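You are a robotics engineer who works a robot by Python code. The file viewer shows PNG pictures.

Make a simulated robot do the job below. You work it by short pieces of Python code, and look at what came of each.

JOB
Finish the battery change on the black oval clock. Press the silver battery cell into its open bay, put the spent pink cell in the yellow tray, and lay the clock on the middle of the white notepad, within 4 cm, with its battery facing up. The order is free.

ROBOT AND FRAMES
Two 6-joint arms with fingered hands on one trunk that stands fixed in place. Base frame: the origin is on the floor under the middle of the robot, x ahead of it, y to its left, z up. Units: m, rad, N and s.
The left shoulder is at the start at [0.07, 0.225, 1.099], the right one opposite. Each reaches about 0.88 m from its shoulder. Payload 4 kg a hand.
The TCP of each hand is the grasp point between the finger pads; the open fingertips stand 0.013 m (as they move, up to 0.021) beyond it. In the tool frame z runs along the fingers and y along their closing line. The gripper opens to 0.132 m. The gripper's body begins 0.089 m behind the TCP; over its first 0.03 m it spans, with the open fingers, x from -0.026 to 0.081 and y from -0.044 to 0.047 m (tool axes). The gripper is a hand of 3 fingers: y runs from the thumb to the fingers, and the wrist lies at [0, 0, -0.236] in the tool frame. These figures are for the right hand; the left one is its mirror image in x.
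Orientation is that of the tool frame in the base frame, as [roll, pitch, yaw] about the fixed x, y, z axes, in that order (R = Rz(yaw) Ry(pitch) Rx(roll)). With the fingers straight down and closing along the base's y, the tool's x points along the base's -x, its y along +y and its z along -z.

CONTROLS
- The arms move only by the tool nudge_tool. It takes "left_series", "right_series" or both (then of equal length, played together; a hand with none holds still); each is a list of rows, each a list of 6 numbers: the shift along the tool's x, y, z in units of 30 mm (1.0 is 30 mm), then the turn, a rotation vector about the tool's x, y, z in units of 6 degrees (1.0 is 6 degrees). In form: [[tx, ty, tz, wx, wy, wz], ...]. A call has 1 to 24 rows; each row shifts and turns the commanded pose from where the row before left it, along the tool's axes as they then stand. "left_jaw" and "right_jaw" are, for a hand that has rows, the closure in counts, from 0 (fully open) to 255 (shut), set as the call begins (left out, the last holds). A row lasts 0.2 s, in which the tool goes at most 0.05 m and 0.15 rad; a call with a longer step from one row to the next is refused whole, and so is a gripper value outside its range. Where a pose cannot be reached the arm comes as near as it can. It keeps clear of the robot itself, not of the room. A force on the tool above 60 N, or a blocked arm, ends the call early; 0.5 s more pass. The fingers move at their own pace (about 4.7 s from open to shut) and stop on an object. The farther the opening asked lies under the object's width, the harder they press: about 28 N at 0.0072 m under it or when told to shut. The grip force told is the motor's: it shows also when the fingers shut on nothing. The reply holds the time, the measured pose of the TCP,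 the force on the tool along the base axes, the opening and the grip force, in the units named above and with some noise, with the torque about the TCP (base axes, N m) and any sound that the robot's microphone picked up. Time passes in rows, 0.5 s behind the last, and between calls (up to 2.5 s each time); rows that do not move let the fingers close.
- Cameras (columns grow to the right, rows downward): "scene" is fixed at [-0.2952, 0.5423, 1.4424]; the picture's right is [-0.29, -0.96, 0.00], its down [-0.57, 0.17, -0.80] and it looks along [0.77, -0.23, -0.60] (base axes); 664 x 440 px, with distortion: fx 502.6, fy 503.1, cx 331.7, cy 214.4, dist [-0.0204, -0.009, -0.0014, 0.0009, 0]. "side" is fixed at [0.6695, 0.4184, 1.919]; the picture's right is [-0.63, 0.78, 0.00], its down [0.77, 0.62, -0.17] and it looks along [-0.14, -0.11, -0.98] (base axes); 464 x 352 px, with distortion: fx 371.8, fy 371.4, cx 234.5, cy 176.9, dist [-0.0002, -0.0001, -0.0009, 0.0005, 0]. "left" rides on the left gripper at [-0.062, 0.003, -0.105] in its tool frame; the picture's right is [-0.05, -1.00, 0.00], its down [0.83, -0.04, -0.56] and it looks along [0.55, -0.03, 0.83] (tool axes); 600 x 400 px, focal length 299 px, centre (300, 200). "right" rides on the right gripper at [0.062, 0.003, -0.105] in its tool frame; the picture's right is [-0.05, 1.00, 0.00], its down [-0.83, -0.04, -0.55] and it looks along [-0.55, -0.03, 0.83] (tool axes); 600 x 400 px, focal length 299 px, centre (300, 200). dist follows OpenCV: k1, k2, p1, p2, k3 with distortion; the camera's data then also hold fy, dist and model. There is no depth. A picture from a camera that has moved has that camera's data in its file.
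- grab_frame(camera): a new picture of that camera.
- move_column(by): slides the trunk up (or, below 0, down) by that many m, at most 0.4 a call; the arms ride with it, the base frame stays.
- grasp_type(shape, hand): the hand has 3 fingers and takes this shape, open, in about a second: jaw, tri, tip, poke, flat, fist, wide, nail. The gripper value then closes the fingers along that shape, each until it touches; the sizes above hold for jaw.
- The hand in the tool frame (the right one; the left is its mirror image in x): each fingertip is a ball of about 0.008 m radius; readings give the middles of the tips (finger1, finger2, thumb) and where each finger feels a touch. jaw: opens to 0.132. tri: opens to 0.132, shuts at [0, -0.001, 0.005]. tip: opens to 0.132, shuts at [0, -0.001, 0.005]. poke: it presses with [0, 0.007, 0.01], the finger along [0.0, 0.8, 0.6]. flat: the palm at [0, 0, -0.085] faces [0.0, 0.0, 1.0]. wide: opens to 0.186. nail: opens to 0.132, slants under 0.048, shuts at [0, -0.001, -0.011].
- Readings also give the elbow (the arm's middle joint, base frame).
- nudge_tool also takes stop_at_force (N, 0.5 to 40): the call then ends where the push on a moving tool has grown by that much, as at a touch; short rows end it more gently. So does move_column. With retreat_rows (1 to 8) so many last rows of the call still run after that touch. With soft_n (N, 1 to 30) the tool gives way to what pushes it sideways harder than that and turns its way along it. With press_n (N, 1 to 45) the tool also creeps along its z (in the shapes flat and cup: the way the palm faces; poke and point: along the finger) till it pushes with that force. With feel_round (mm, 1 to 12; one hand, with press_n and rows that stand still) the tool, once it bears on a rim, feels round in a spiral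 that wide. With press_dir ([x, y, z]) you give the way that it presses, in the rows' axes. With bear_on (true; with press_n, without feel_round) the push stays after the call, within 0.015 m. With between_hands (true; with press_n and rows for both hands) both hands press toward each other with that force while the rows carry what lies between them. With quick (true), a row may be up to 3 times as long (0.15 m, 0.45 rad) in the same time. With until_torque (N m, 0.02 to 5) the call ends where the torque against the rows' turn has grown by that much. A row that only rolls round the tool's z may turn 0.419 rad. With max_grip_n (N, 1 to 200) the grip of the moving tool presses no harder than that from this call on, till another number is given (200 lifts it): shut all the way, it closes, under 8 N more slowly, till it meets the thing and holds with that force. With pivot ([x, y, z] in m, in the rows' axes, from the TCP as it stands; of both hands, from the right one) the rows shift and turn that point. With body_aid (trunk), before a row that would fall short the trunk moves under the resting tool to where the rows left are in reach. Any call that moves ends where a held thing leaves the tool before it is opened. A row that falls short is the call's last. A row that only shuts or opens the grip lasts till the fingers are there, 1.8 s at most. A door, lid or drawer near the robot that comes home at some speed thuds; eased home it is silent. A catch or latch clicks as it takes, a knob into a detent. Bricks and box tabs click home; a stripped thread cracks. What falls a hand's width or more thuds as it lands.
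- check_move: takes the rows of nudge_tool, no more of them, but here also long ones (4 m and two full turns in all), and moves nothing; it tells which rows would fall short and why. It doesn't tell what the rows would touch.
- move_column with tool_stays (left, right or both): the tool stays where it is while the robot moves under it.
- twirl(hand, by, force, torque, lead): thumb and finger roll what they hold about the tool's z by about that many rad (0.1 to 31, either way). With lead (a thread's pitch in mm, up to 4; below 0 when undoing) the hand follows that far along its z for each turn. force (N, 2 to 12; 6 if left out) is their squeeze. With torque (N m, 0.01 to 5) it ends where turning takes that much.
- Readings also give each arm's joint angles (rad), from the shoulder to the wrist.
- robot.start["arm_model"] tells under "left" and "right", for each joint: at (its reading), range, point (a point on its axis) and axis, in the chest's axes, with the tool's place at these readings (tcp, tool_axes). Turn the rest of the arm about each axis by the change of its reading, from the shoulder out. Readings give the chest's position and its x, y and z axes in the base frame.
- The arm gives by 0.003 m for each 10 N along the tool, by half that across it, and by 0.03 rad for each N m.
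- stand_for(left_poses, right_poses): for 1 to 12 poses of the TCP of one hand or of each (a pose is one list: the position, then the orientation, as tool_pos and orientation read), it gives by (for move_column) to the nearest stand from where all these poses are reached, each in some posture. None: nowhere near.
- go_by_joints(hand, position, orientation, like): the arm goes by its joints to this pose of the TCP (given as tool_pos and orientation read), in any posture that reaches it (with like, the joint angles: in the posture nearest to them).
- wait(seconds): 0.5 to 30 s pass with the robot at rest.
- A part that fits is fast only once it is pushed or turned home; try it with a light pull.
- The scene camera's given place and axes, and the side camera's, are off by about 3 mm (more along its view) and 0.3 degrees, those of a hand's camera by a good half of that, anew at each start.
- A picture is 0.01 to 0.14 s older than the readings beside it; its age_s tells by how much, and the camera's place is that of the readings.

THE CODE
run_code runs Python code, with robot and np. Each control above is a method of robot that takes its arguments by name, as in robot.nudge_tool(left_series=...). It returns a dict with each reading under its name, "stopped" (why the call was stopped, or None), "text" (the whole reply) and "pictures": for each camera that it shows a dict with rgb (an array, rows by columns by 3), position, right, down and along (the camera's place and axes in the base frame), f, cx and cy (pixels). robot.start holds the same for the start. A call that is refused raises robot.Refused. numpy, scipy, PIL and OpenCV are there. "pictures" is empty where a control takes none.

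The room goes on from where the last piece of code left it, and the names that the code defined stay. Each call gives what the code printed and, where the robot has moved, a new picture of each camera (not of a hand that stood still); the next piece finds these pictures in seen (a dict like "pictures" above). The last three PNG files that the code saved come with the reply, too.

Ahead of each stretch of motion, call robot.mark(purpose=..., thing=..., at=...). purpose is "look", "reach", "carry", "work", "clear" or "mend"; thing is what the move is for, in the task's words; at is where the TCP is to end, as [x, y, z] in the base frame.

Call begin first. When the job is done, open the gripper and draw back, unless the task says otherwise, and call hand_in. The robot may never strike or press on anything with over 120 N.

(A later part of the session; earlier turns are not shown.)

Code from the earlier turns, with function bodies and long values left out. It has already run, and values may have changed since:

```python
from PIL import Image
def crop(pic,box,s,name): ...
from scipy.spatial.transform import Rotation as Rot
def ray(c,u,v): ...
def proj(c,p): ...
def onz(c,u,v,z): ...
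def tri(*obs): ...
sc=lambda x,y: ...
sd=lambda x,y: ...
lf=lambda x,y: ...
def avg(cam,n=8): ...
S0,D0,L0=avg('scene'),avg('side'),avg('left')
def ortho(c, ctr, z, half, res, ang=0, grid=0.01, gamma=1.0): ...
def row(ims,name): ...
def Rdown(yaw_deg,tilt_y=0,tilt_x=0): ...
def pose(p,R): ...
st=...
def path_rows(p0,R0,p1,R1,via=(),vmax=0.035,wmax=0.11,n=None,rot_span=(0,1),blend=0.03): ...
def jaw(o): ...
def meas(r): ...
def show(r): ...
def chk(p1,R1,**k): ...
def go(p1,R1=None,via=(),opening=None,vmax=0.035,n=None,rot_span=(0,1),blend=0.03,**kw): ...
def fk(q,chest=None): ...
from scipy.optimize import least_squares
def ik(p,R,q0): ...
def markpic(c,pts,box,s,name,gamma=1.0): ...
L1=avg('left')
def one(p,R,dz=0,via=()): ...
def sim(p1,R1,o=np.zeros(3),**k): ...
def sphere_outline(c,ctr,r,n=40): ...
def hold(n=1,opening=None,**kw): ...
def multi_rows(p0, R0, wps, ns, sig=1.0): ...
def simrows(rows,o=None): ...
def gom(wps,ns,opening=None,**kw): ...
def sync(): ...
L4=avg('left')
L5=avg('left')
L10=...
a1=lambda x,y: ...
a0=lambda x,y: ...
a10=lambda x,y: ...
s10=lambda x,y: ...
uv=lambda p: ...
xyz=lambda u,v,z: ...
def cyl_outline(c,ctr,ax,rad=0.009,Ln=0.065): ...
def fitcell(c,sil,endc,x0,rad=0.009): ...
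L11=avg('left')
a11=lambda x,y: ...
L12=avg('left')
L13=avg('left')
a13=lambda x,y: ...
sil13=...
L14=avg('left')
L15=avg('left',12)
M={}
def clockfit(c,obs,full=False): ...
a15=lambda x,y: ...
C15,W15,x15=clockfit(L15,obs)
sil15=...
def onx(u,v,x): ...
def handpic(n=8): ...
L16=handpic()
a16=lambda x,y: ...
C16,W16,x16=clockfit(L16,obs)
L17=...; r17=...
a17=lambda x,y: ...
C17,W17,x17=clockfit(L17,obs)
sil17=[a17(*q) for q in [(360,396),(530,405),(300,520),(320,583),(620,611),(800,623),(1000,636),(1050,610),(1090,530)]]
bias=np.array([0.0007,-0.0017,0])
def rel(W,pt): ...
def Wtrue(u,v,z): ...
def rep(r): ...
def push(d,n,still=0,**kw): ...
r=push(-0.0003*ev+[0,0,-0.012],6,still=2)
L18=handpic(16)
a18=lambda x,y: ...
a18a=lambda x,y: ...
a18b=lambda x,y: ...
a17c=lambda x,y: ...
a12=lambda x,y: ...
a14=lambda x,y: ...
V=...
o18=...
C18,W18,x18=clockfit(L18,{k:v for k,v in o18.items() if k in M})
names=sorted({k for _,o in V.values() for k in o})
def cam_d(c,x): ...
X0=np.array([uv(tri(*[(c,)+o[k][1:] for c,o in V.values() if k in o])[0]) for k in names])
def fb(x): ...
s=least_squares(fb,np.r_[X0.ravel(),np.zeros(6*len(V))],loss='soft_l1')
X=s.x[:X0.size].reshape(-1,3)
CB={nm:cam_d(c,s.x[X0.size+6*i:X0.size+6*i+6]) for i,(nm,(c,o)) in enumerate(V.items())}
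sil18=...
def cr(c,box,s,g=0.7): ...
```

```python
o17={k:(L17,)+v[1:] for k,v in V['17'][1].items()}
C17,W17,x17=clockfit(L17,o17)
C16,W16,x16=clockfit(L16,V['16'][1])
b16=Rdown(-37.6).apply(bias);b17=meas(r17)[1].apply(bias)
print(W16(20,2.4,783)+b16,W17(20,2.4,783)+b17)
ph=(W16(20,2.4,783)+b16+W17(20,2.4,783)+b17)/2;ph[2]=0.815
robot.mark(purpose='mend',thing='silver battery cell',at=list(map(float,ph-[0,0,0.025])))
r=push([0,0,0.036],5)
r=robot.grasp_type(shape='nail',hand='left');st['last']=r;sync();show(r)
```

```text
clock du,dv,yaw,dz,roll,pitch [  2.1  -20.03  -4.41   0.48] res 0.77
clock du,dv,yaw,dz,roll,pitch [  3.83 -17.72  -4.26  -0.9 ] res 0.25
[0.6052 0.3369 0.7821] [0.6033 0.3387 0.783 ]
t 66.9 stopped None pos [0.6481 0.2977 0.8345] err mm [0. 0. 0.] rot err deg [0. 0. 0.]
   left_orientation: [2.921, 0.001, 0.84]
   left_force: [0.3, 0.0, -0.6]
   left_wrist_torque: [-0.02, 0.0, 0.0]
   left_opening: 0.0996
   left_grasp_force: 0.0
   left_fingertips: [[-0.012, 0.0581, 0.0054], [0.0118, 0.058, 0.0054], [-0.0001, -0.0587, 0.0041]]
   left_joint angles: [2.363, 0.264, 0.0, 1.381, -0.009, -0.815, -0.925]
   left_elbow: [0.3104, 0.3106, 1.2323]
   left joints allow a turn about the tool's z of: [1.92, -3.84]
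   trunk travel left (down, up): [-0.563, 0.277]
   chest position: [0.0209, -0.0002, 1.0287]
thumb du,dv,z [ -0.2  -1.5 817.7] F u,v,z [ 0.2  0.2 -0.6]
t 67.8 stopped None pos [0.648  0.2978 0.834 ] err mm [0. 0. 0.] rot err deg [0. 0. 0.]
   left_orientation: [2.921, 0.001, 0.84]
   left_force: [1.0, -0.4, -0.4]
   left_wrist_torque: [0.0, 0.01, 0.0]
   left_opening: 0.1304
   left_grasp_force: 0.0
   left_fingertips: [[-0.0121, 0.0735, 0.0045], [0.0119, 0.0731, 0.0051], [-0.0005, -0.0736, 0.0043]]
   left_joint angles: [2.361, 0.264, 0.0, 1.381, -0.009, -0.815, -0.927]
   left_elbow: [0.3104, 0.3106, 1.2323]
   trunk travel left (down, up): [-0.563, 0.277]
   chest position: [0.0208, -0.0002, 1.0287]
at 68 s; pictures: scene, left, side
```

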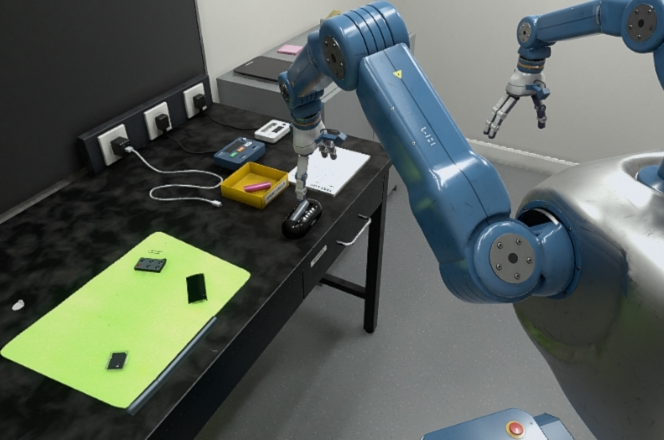

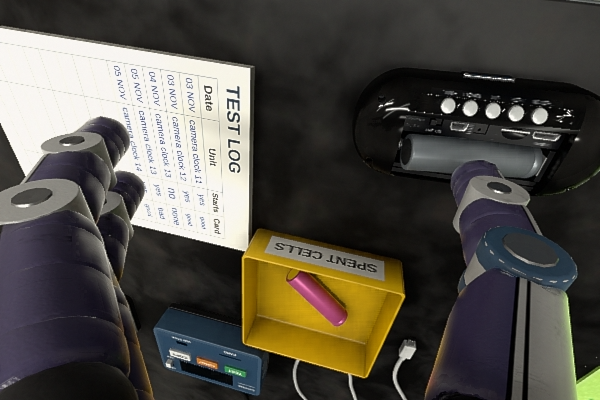

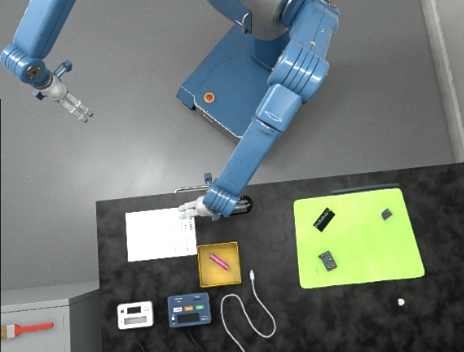

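```python
L19=handpic();r19=r
hd=-37.7-4.3
eu=np.array([np.cos(np.radians(hd)),np.sin(np.radians(hd)),0]);ev=np.array([-eu[1],eu[0],0])
Rn=Rdown(hd,-8,9)
ph2=ph-0.007*eu+0.002*ev;ph2[2]=0.813
wps=[(0.5*(st['p']+ph2)+[0,0,0.007],Rdown(hd-45,-4,-2)),(ph2,Rn)];ns=[7,8]
t=robot.check_move(left_series=multi_rows(st['p'],st['R'],wps,ns))['text'];print(t)
if 'every row' in t:
    r=gom(wps,ns,opening=0.024)
    L20=handpic();S20=avg('scene',12);r20=r
    markpic(L20,None,(130,20,480,300),4,'a.png',0.6)
    markpic(S20,None,(255,145,345,245),11,'b.png',0.6)
```

```text
every row is in reach
left fingertips at the last pose, as now bent (base frame): [[0.659, 0.389, 0.799], [0.64, 0.405, 0.796], [0.55, 0.291, 0.82]]
t 71.7 stopped None pos [0.5998 0.3449 0.8146] err mm [-0.6  0.9  1.6] rot err deg [0.11 0.25 0.13]
   left_orientation: [-2.983, 0.135, 2.411]
   left_force: [-0.1, 0.1, -0.8]
   left_wrist_torque: [0.01, 0.0, -0.05]
   left_opening: 0.0233
   left_grasp_force: 0.1
   left_fingertips: [[-0.0125, 0.0201, -0.0109], [0.0112, 0.0201, -0.0109], [-0.0002, -0.0211, -0.0118]]
   left_joint angles: [2.33, 0.408, 0.0, 1.339, -0.089, -0.998, 0.579]
   left_elbow: [0.3052, 0.3521, 1.2116]
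   left joints allow a turn about the tool's z of: [3.491, -2.443]
   trunk travel left (down, up): [-0.563, 0.277]
   chest position: [0.0207, -0.0002, 1.0287]
at 72 s; pictures: scene, left, side, a.png, b.png
```

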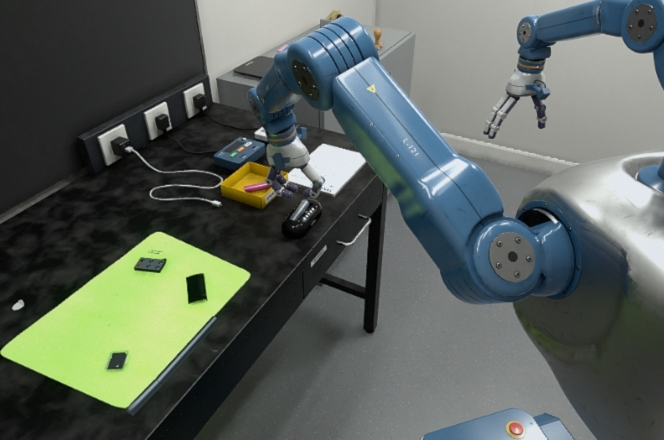

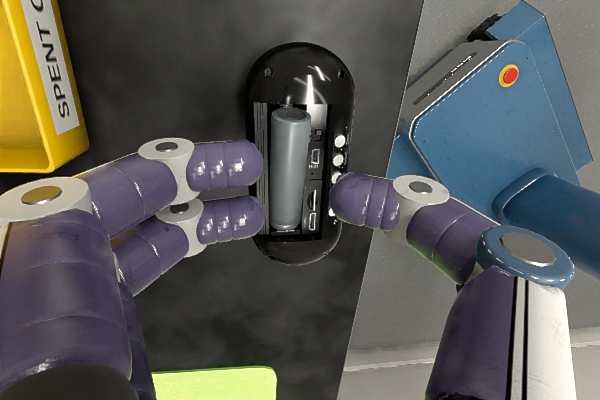

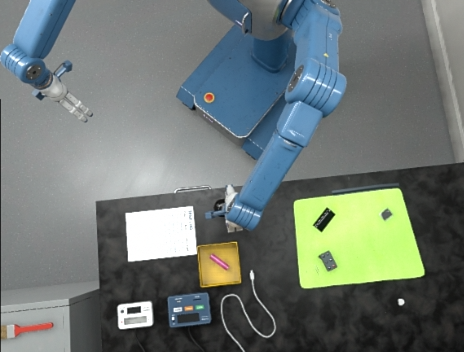

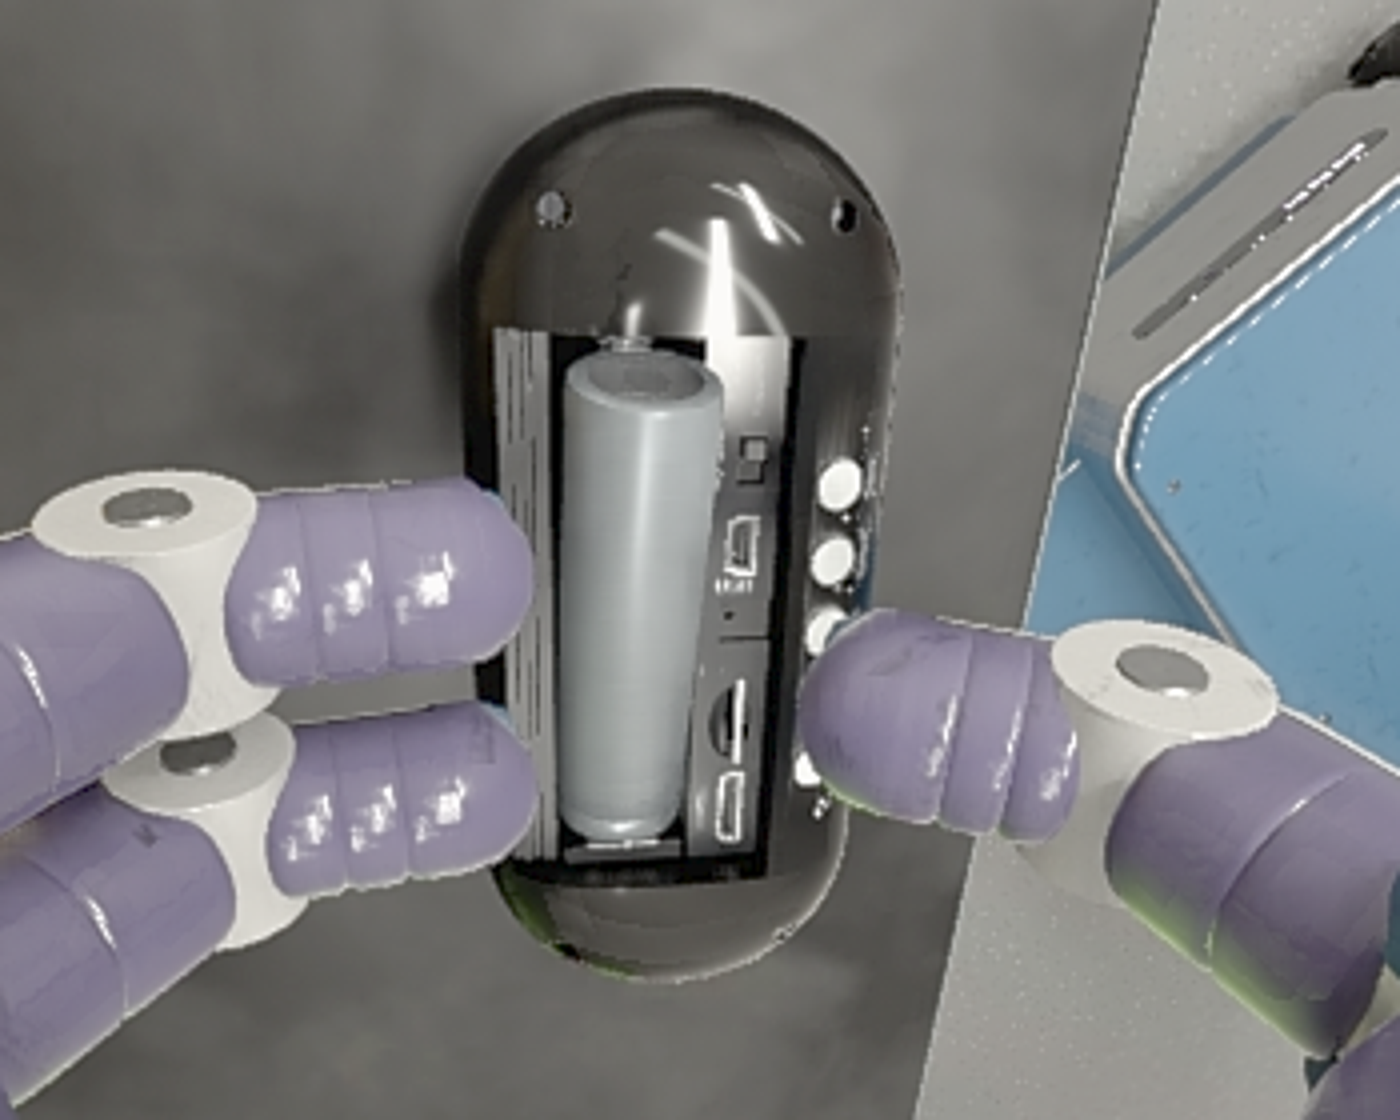

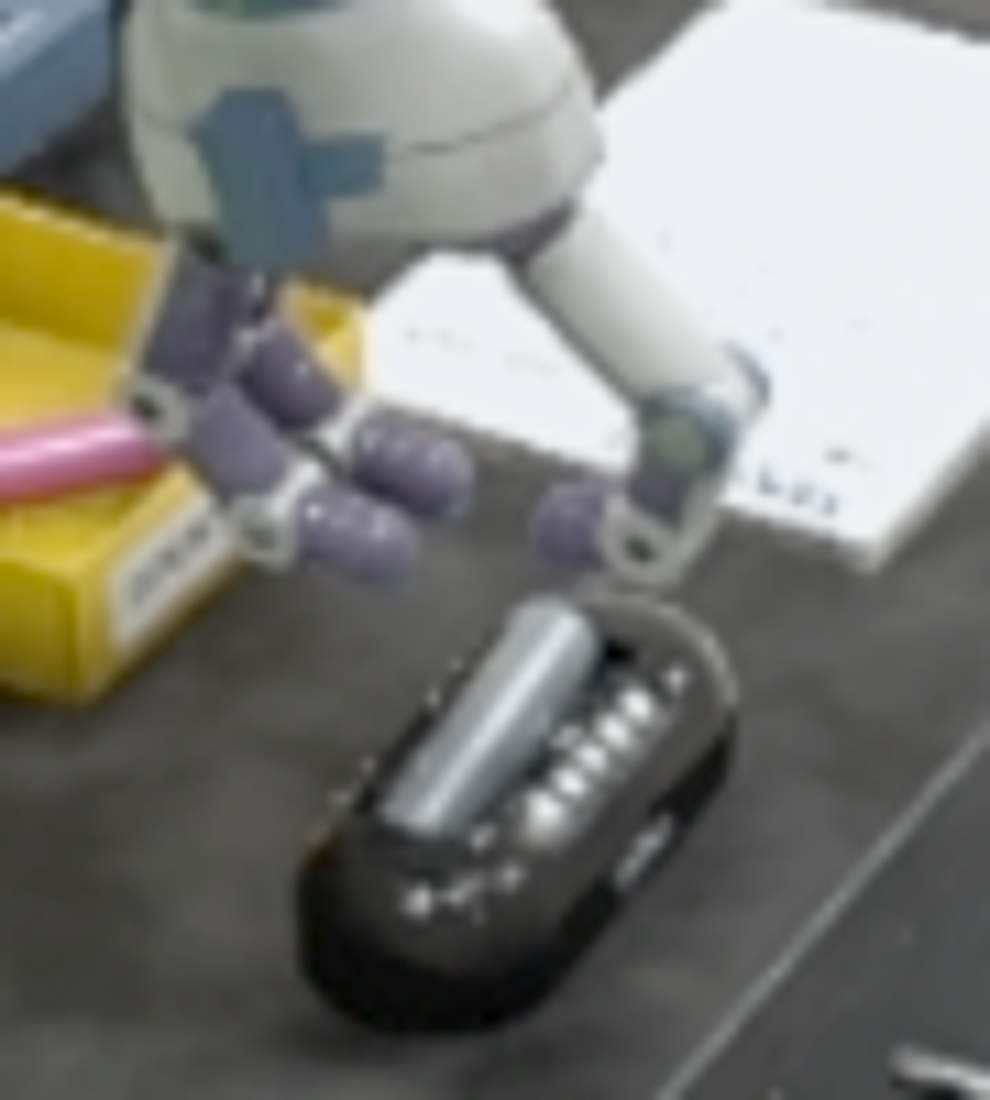

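```python
a20=lambda x,y:(L20,130+x/4-.5,20+y/4-.5)
o20={'b1':a20(840,485),'b2':a20(832,561),'usb':a20(742,546),'usb2':a20(730,806),'sw':a20(751,459),'reset':a20(729,615),'scrL':a20(555,209),'scrR':a20(845,216),'corner':a20(767,879),'ledgeEnd':a20(685,859)}
C20,W20,x20=clockfit(L20,o20)
sil20=[a20(*q) for q in [(566,380),(563,560),(559,800),(570,828),(615,841),(660,833),(683,795),(700,620),(722,390),(640,349)]]
print(fitcell(C20,sil20,a20(644,378),[0,3,778,0,10],0.009))
p,R=meas(r20)
for t in r20['left_fingertips']: print('tip',rel(W20,p+R.apply(np.array(t)-bias)))
print('finger distal',onx(*a20(147,508)[1:],-0.0215),onx(*a20(147,508)[1:],-0.0225),'far',onx(*a20(198,752)[1:],0.0025),onx(*a20(198,752)[1:],0.0015))
print('thumb distal',onx(*a20(1162,670)[1:],-0.0105),onx(*a20(1162,670)[1:],-0.012),' at press',onx(*a17(632,690)[1:],-0.0105),onx(*a17(632,690)[1:],-0.012))
print(W20(17,2.4,783)+R.apply(bias),W16(17,2.4,783)+b16,W17(17,2.4,783)+b17)
markpic(L20,None,(220,125,380,250),9,'a.png',0.7)
```

```text
clock du,dv,yaw,dz,roll,pitch [  3.44 -17.25  -4.32   0.78] res 0.95
(array([  0.75,   2.61, 778.6 ,  -0.35,  11.56,  64.3 ]), np.float64(0.66))
tip [ 22.4  25.8 822.9]
tip [ -1.1  25.6 819.7]
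tip [  9.6 -14.8 828.5]
finger distal [-21.5  42.  -18.7] [-22.5  41.  -20.9] far [  2.5  42.7 -17.5] [  1.5  42.  -18.9]
thumb distal [-10.5 -40.8 -17.7] [-12.  -39.5 -20.3]  at press [-10.5 -60.8 -16.3] [-12.  -58.9 -18.9]
[0.6029 0.3397 0.784 ] [0.603  0.339  0.7821] [0.6011 0.3407 0.783 ]
at 72 s; pictures: a.png
```

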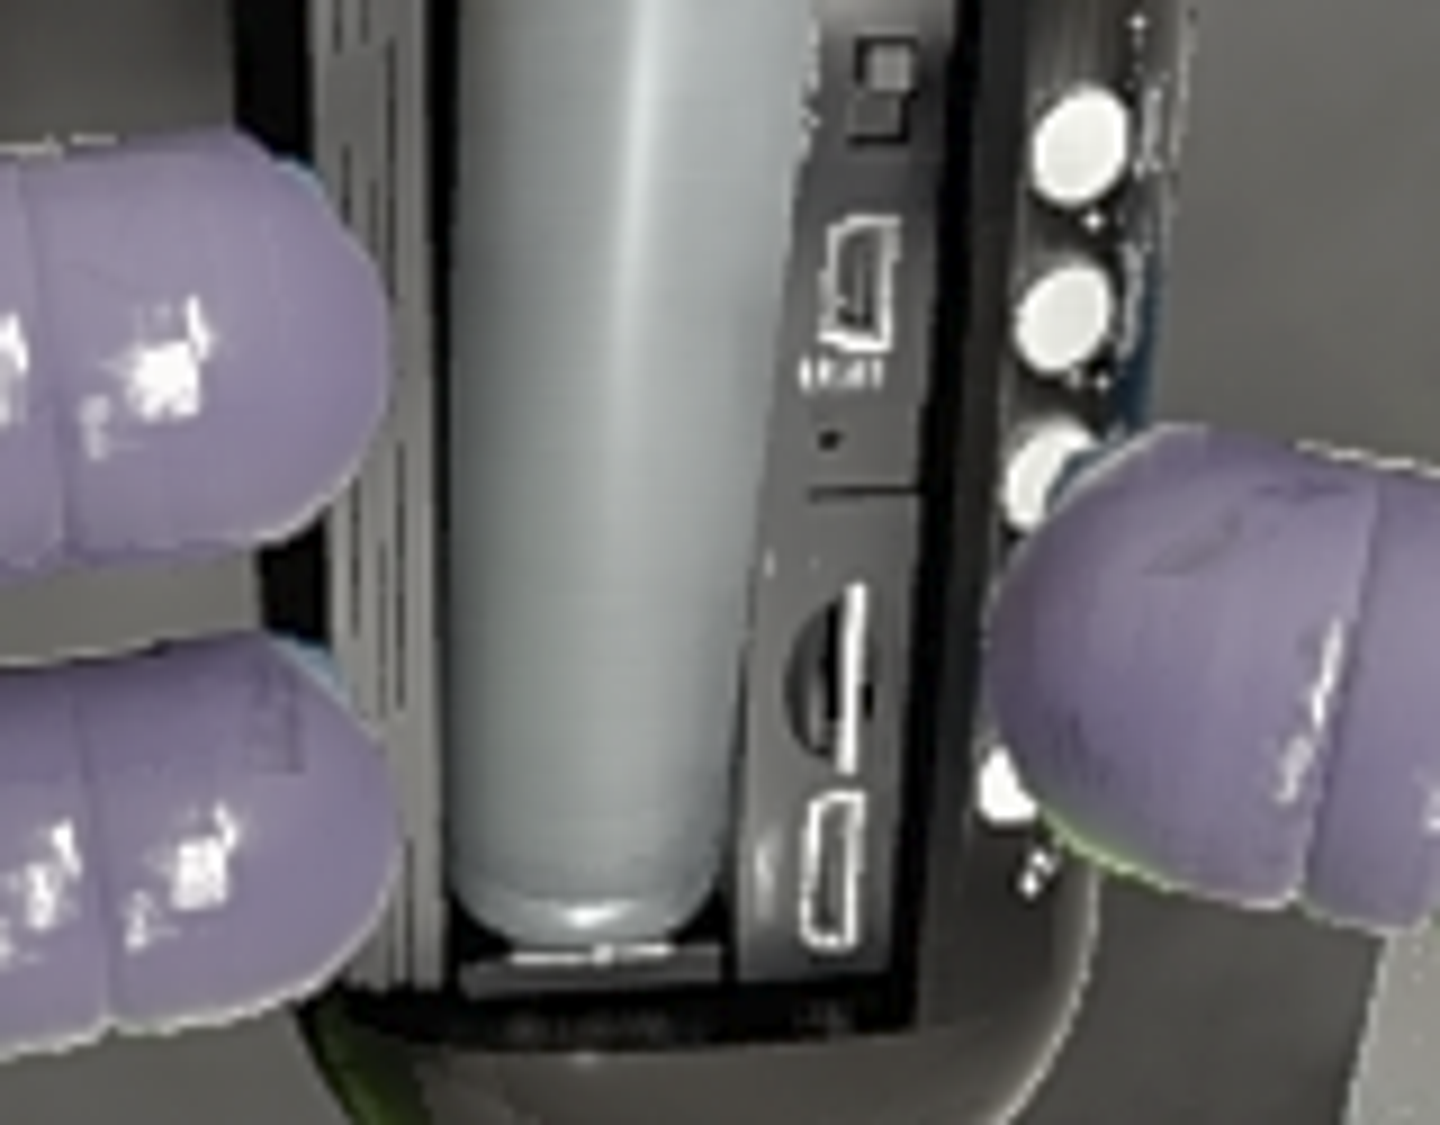

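```python
Rn=Rdown(hd-0.5,-10,12)
A17=np.array([0.6027,0.3396,0.7820]);tp=np.array([0,-0.0005,-0.0018])
pn=A17-Rn.apply(tp);print(pn)
sync()
r=go(pn-Rn.apply([0,0,0.011]),Rn,n=5,opening=0.0175);sync()
r=go(pn,Rn,n=5,stop_at_force=2.5)
L21=handpic();S21=avg('scene',12);r21=r
markpic(L21,None,(180,40,430,300),5,'a.png',0.6)
markpic(S21,None,(255,145,345,245),11,'b.png',0.6)
```

```text
[0.603  0.3395 0.7802]
t 73.0 stopped None pos [0.6025 0.3421 0.7879] err mm [-0.7 -0.3 -2.9] rot err deg [ 0.14 -0.09 -0.13]
   left_orientation: [-2.935, 0.174, 2.397]
   left_force: [-0.3, -0.5, -0.2]
   left_wrist_torque: [-0.02, 0.03, -0.01]
   left_opening: 0.0164
   left_grasp_force: 0.1
   left_fingertips: [[-0.0113, 0.0173, -0.0108], [0.0123, 0.016, -0.0113], [-0.0007, -0.0172, -0.0125]]
   left_joint angles: [2.253, 0.424, 0.0, 1.295, -0.009, -0.998, 0.483]
   left_elbow: [0.3157, 0.3578, 1.1934]
   left joints allow a turn about the tool's z of: [3.491, -2.443]
   trunk travel left (down, up): [-0.563, 0.277]
   chest position: [0.0209, -0.0002, 1.0287]
t 74.3 stopped None pos [0.6032 0.3401 0.7811] err mm [0.2 0.6 0.9] rot err deg [ 0.14 -0.09 -0.13]
   left_orientation: [-2.935, 0.174, 2.397]
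   left_force: [-0.1, -0.2, 1.8]
   left_wrist_torque: [0.01, -0.01, 0.04]
   left_opening: 0.0164
   left_grasp_force: 0.1
   left_fingertips: [[-0.0113, 0.0173, -0.0108], [0.0123, 0.016, -0.0113], [-0.0007, -0.0172, -0.0125]]
   left_touch: [-, [0.0165, 0.0158, -0.0038], -]
   left_joint angles: [2.238, 0.417, 0.0, 1.292, 0.003, -0.986, 0.478]
   left_elbow: [0.3204, 0.357, 1.186]
   left joints allow a turn about the tool's z of: [3.491, -2.443]
   trunk travel left (down, up): [-0.563, 0.277]
   chest position: [0.0207, -0.0002, 1.0288]
at 74 s; pictures: scene, left, side, a.png, b.png
```

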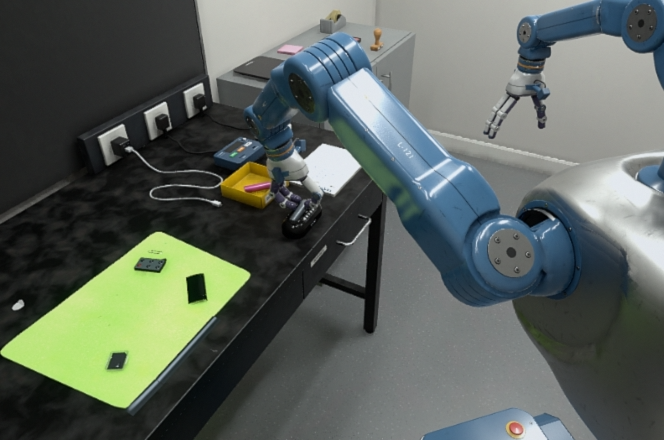

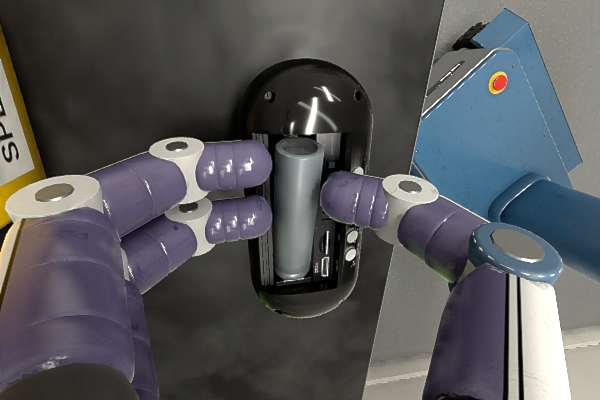

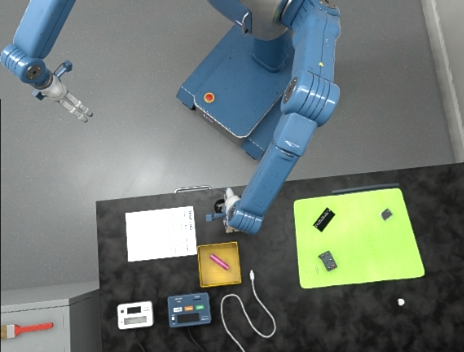

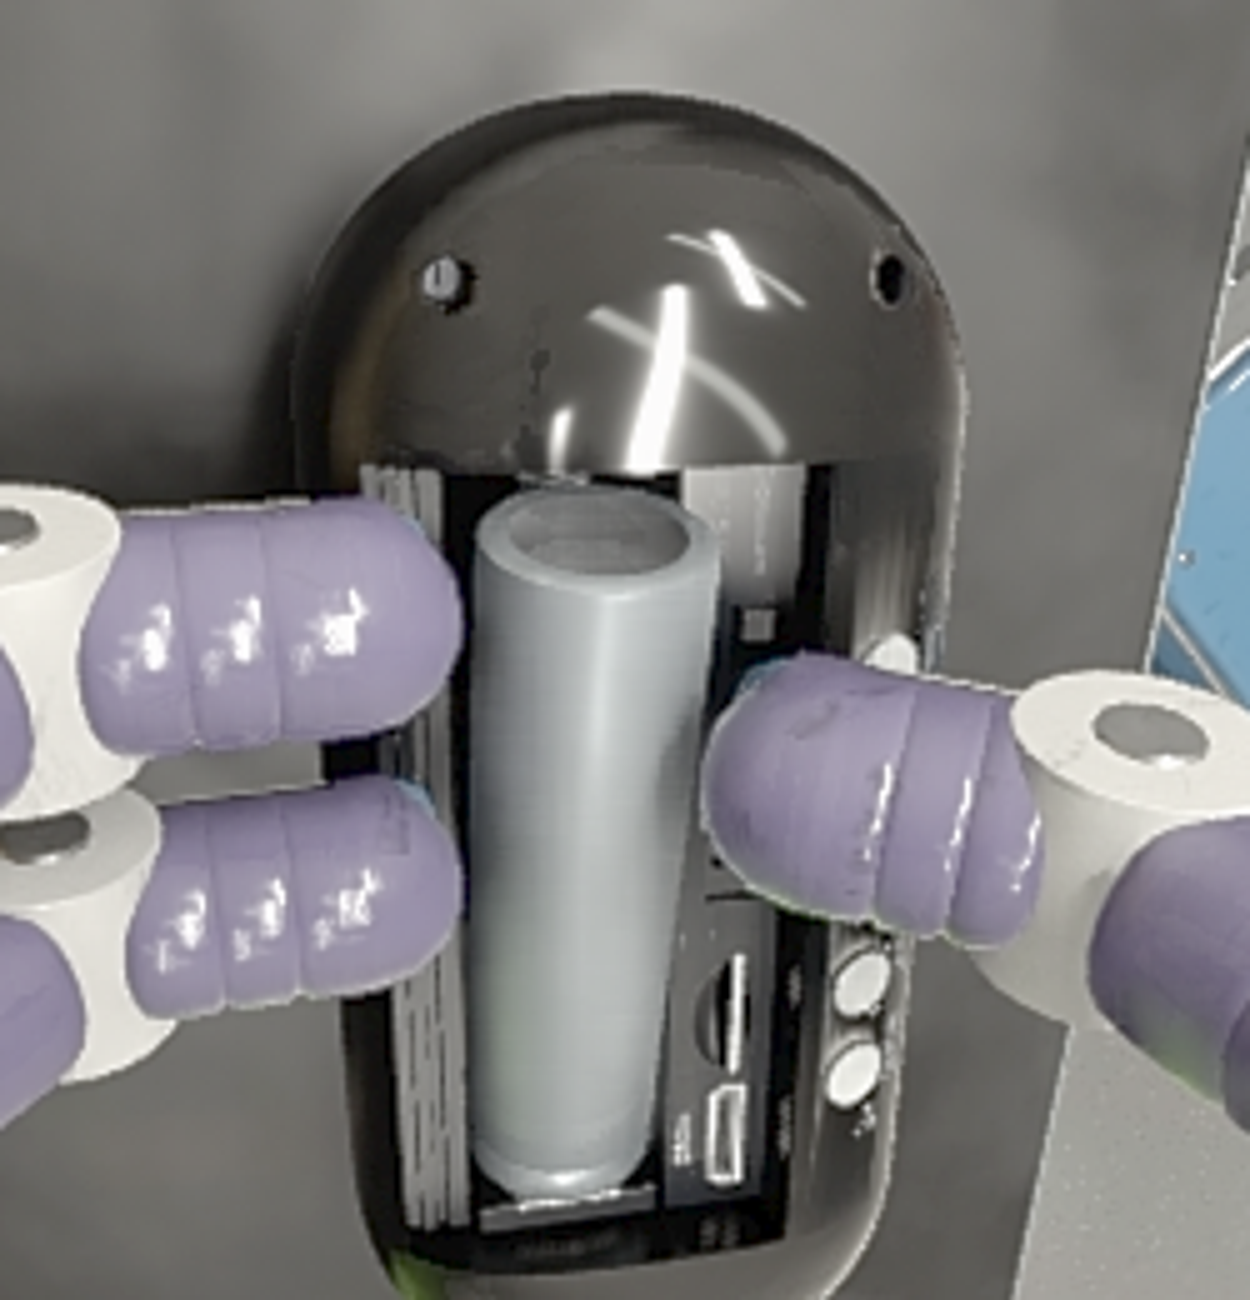

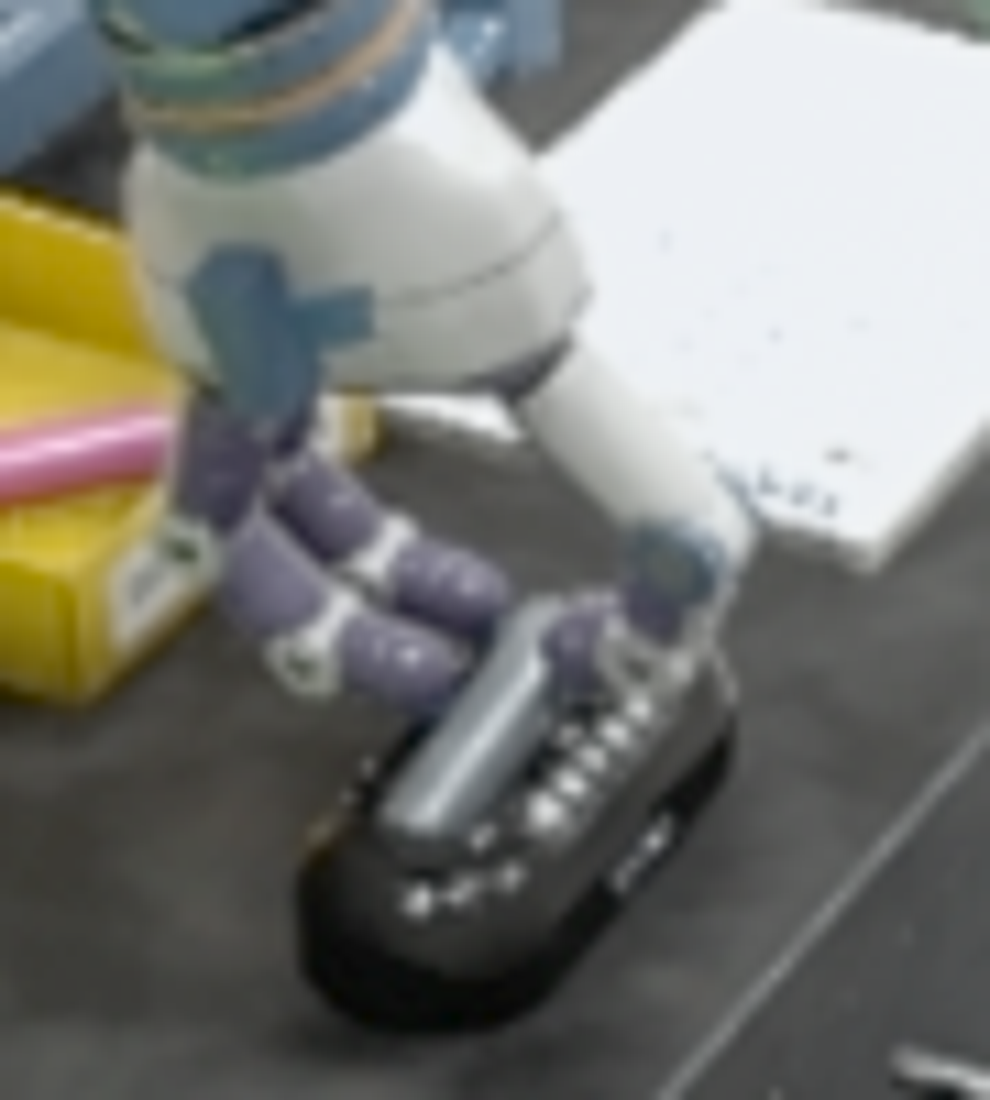

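```python
a21=lambda x,y:(L21,180+x/5-.5,40+y/5-.5)
o21={'b4':a21(862,983),'b5':a21(854,1073),'usb2':a21(726,1133),'scrL':a21(448,282),'scrR':a21(890,279),'corner':a21(783,1239),'ledgeEnd':a21(660,1211),'outL':a21(406,1228)}
C21,W21,x21=clockfit(L21,o21)
sil21=[a21(*q) for q in [(476,545),(472,750),(470,1000),(472,1140),(495,1182),(555,1199),(620,1185),(650,1140),(680,900),(718,560),(595,486)]]
xc,_=fitcell(C21,sil21,a21(600,536),[0,3,778,0,10],0.009);print(xc,_)
def cellpt(xc,s): return np.array([xc[0],xc[1],xc[2]])+s*np.array([1,np.radians(xc[3]),np.radians(xc[4])])/np.sqrt(1+np.radians(xc[4])**2+np.radians(xc[3])**2)
p,R=meas(r21)
for s_ in (-32,4,16,28,32): print(s_,(1000*(R.inv().apply(W21(*cellpt(xc,s_))-p)+bias)).round(1))
for t in r21['left_fingertips']: print('tip',rel(W21,p+R.apply(np.array(t)-bias)))
print('touch',rel(W21,p+R.apply(np.array([0.0165, 0.0158, -0.0038])-bias)))
```

```text
clock du,dv,yaw,dz,roll,pitch [  3.1  -17.44  -4.37  -0.26] res 0.99
[  0.91   2.65 779.28  -0.34  12.58  64.23] 0.51
-32 [48.5 -0.4  0.4]
4 [12.5 -0.8 -1. ]
16 [ 0.5 -0.9 -1.5]
28 [-11.5  -1.   -2. ]
32 [-15.5  -1.   -2.2]
tip [ 27.3  22.2 790. ]
tip [  4.   21.1 786.7]
tip [ 15.2 -11.2 796.8]
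touch [  1.1  19.4 778.8]
at 74 s; pictures: none, as the robot has not moved
```

```python
r=hold(1,opening=0,max_grip_n=9)
L22=handpic();r22=r
markpic(L22,None,(180,40,430,300),5,'a.png',0.6)
```

```text
t 75.5 stopped None pos [0.6029 0.3401 0.7806] err mm [-0.1  0.6  0.4] rot err deg [ 0.14 -0.09 -0.13]
   left_orientation: [-2.935, 0.174, 2.397]
   left_force: [0.3, 0.6, 0.5]
   left_mean force: [0.24, 0.05, 1.11]
   left_wrist_torque: [0.03, 0.02, 0.01]
   left_opening: 0.011
   left_grasp_force: 9.1
   left_fingertips: [[-0.0128, 0.0141, -0.0113], [0.0116, 0.0137, -0.0122], [-0.0008, -0.0149, -0.0119]]
   left_touch: [[-0.0113, 0.0085, -0.0036], [0.0101, 0.0106, -0.0028], [-0.0014, -0.0092, -0.0029]]
   left_joint angles: [2.238, 0.417, 0.0, 1.292, 0.003, -0.986, 0.478]
   left_elbow: [0.3204, 0.357, 1.186]
   left joints allow a turn about the tool's z of: [3.491, -2.443]
   trunk travel left (down, up): [-0.563, 0.277]
   chest position: [0.0207, -0.0002, 1.0287]
at 76 s; pictures: scene, left, side, a.png
```

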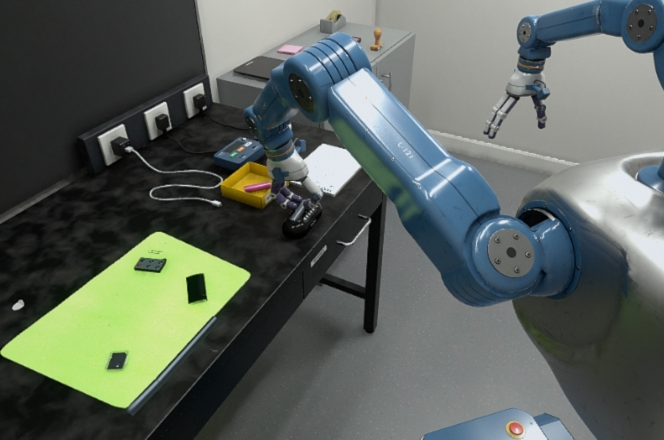

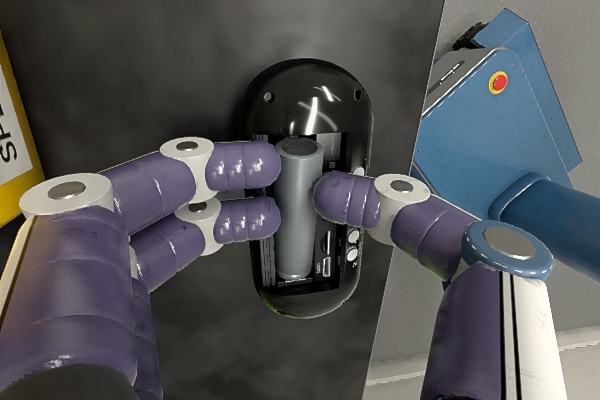

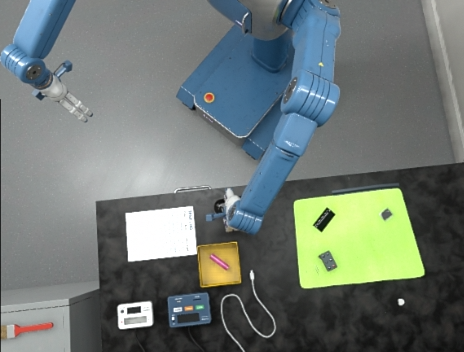

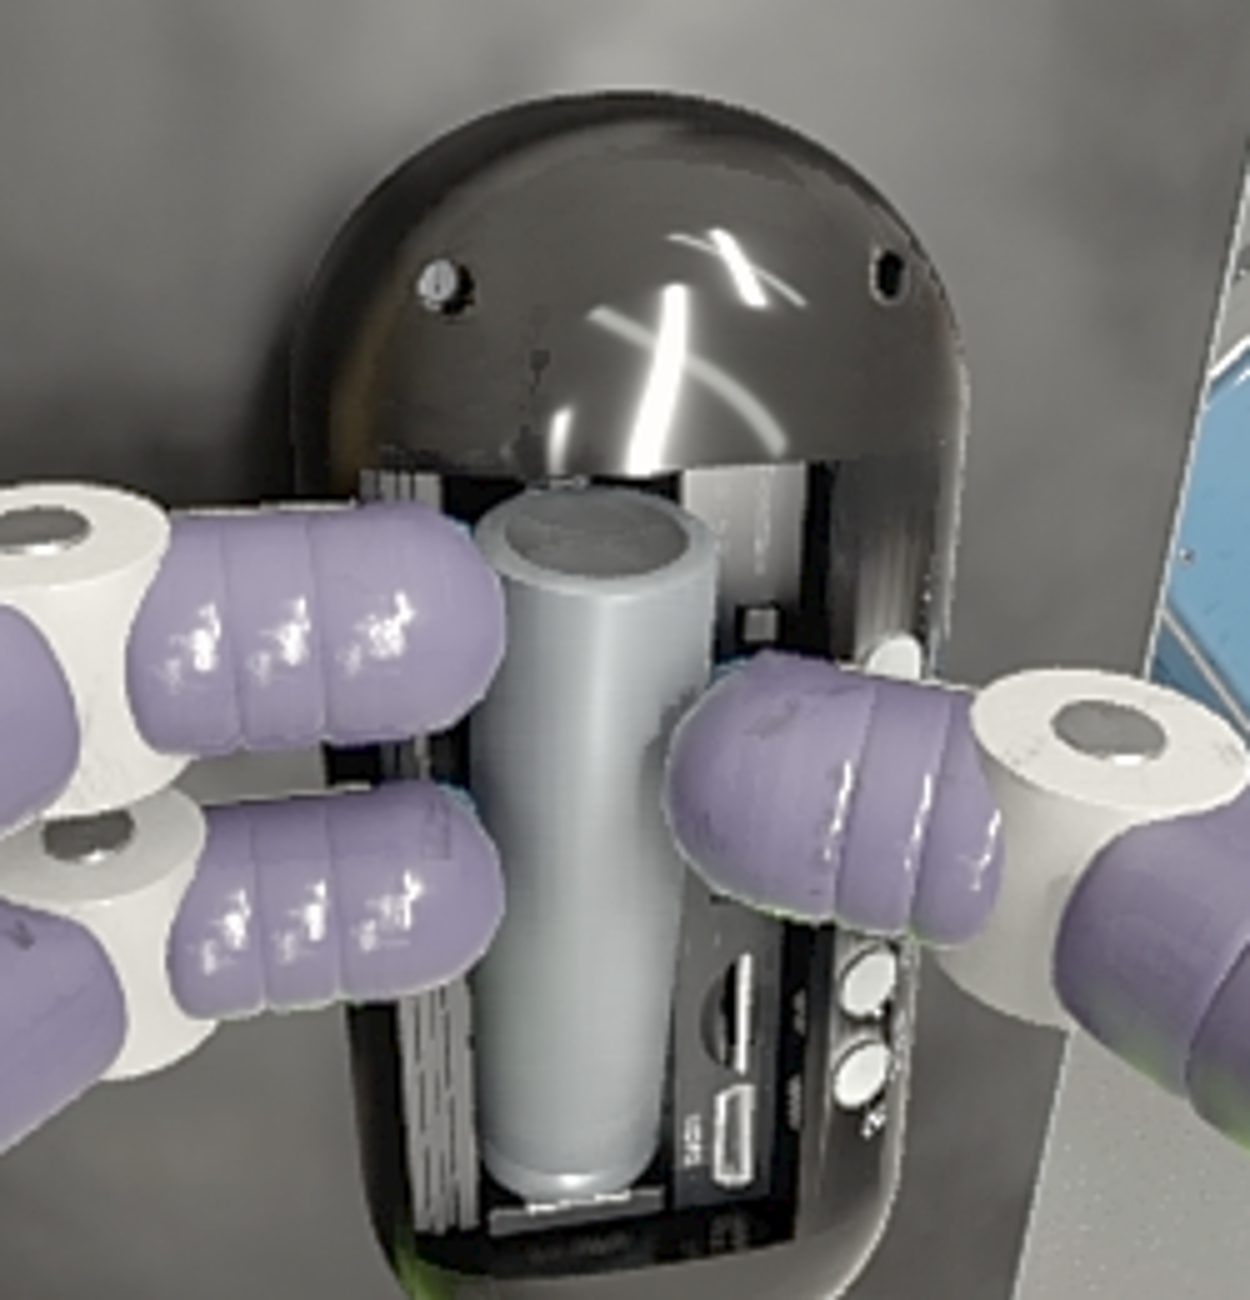

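```python
sync();p,R=st['p'],st['R']
fl_t=np.array([-0.0155,-0.0005,-0.002]);fl=p+R.apply(fl_t)
dR=Rot.from_rotvec(ev*np.radians(10.0));R2=dR*R
r=go(fl+[0,0,0.001]-R2.apply(fl_t),R2,n=6)
L23=handpic();S23=avg('scene',12);r23=r
markpic(L23,None,(180,40,430,300),5,'a.png',0.6)
markpic(S23,None,(255,145,345,245),11,'b.png',0.6)
p,R=meas(r);d=p+R.apply(fl_t)-fl;print(np.array([d@eu,d@ev,d[2]])*1000)
```

```text
t 77.3 stopped stopped in row 6 (left hand): the held thing left the tool; the commanded pose is now the measured one pos [0.6022 0.3408 0.7855] err mm [-0.3  0.3  1.2] rot err deg [-0.14 -0.07  0.1 ]
   left_orientation: [-2.932, 0.002, 2.399]
   left_force: [-0.1, 0.2, 1.1]
   left_wrist_torque: [0.01, 0.02, 0.03]
   left_opening: 0.0043
   left_grasp_force: 3.8
   left_fingertips: [[-0.0118, 0.0088, -0.0127], [0.0128, 0.009, -0.0125], [-0.0004, -0.0092, -0.014]]
   left_touch: [[-0.0153, 0.0033, -0.0051], -, [-0.0055, -0.0031, -0.006]]
   left_joint angles: [2.175, 0.328, 0.0, 1.169, -0.072, -1.14, 0.604]
   left_elbow: [0.3357, 0.3298, 1.1781]
   left joints allow a turn about the tool's z of: [3.491, -2.269]
   trunk travel left (down, up): [-0.563, 0.277]
   chest position: [0.0207, -0.0003, 1.0288]
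   stopped in row 6 (left hand): the held thing left the tool; the commanded pose is now the measured one
[-0.4016  0.0822  2.2789]
at 77 s; pictures: scene, left, side, a.png, b.png
```

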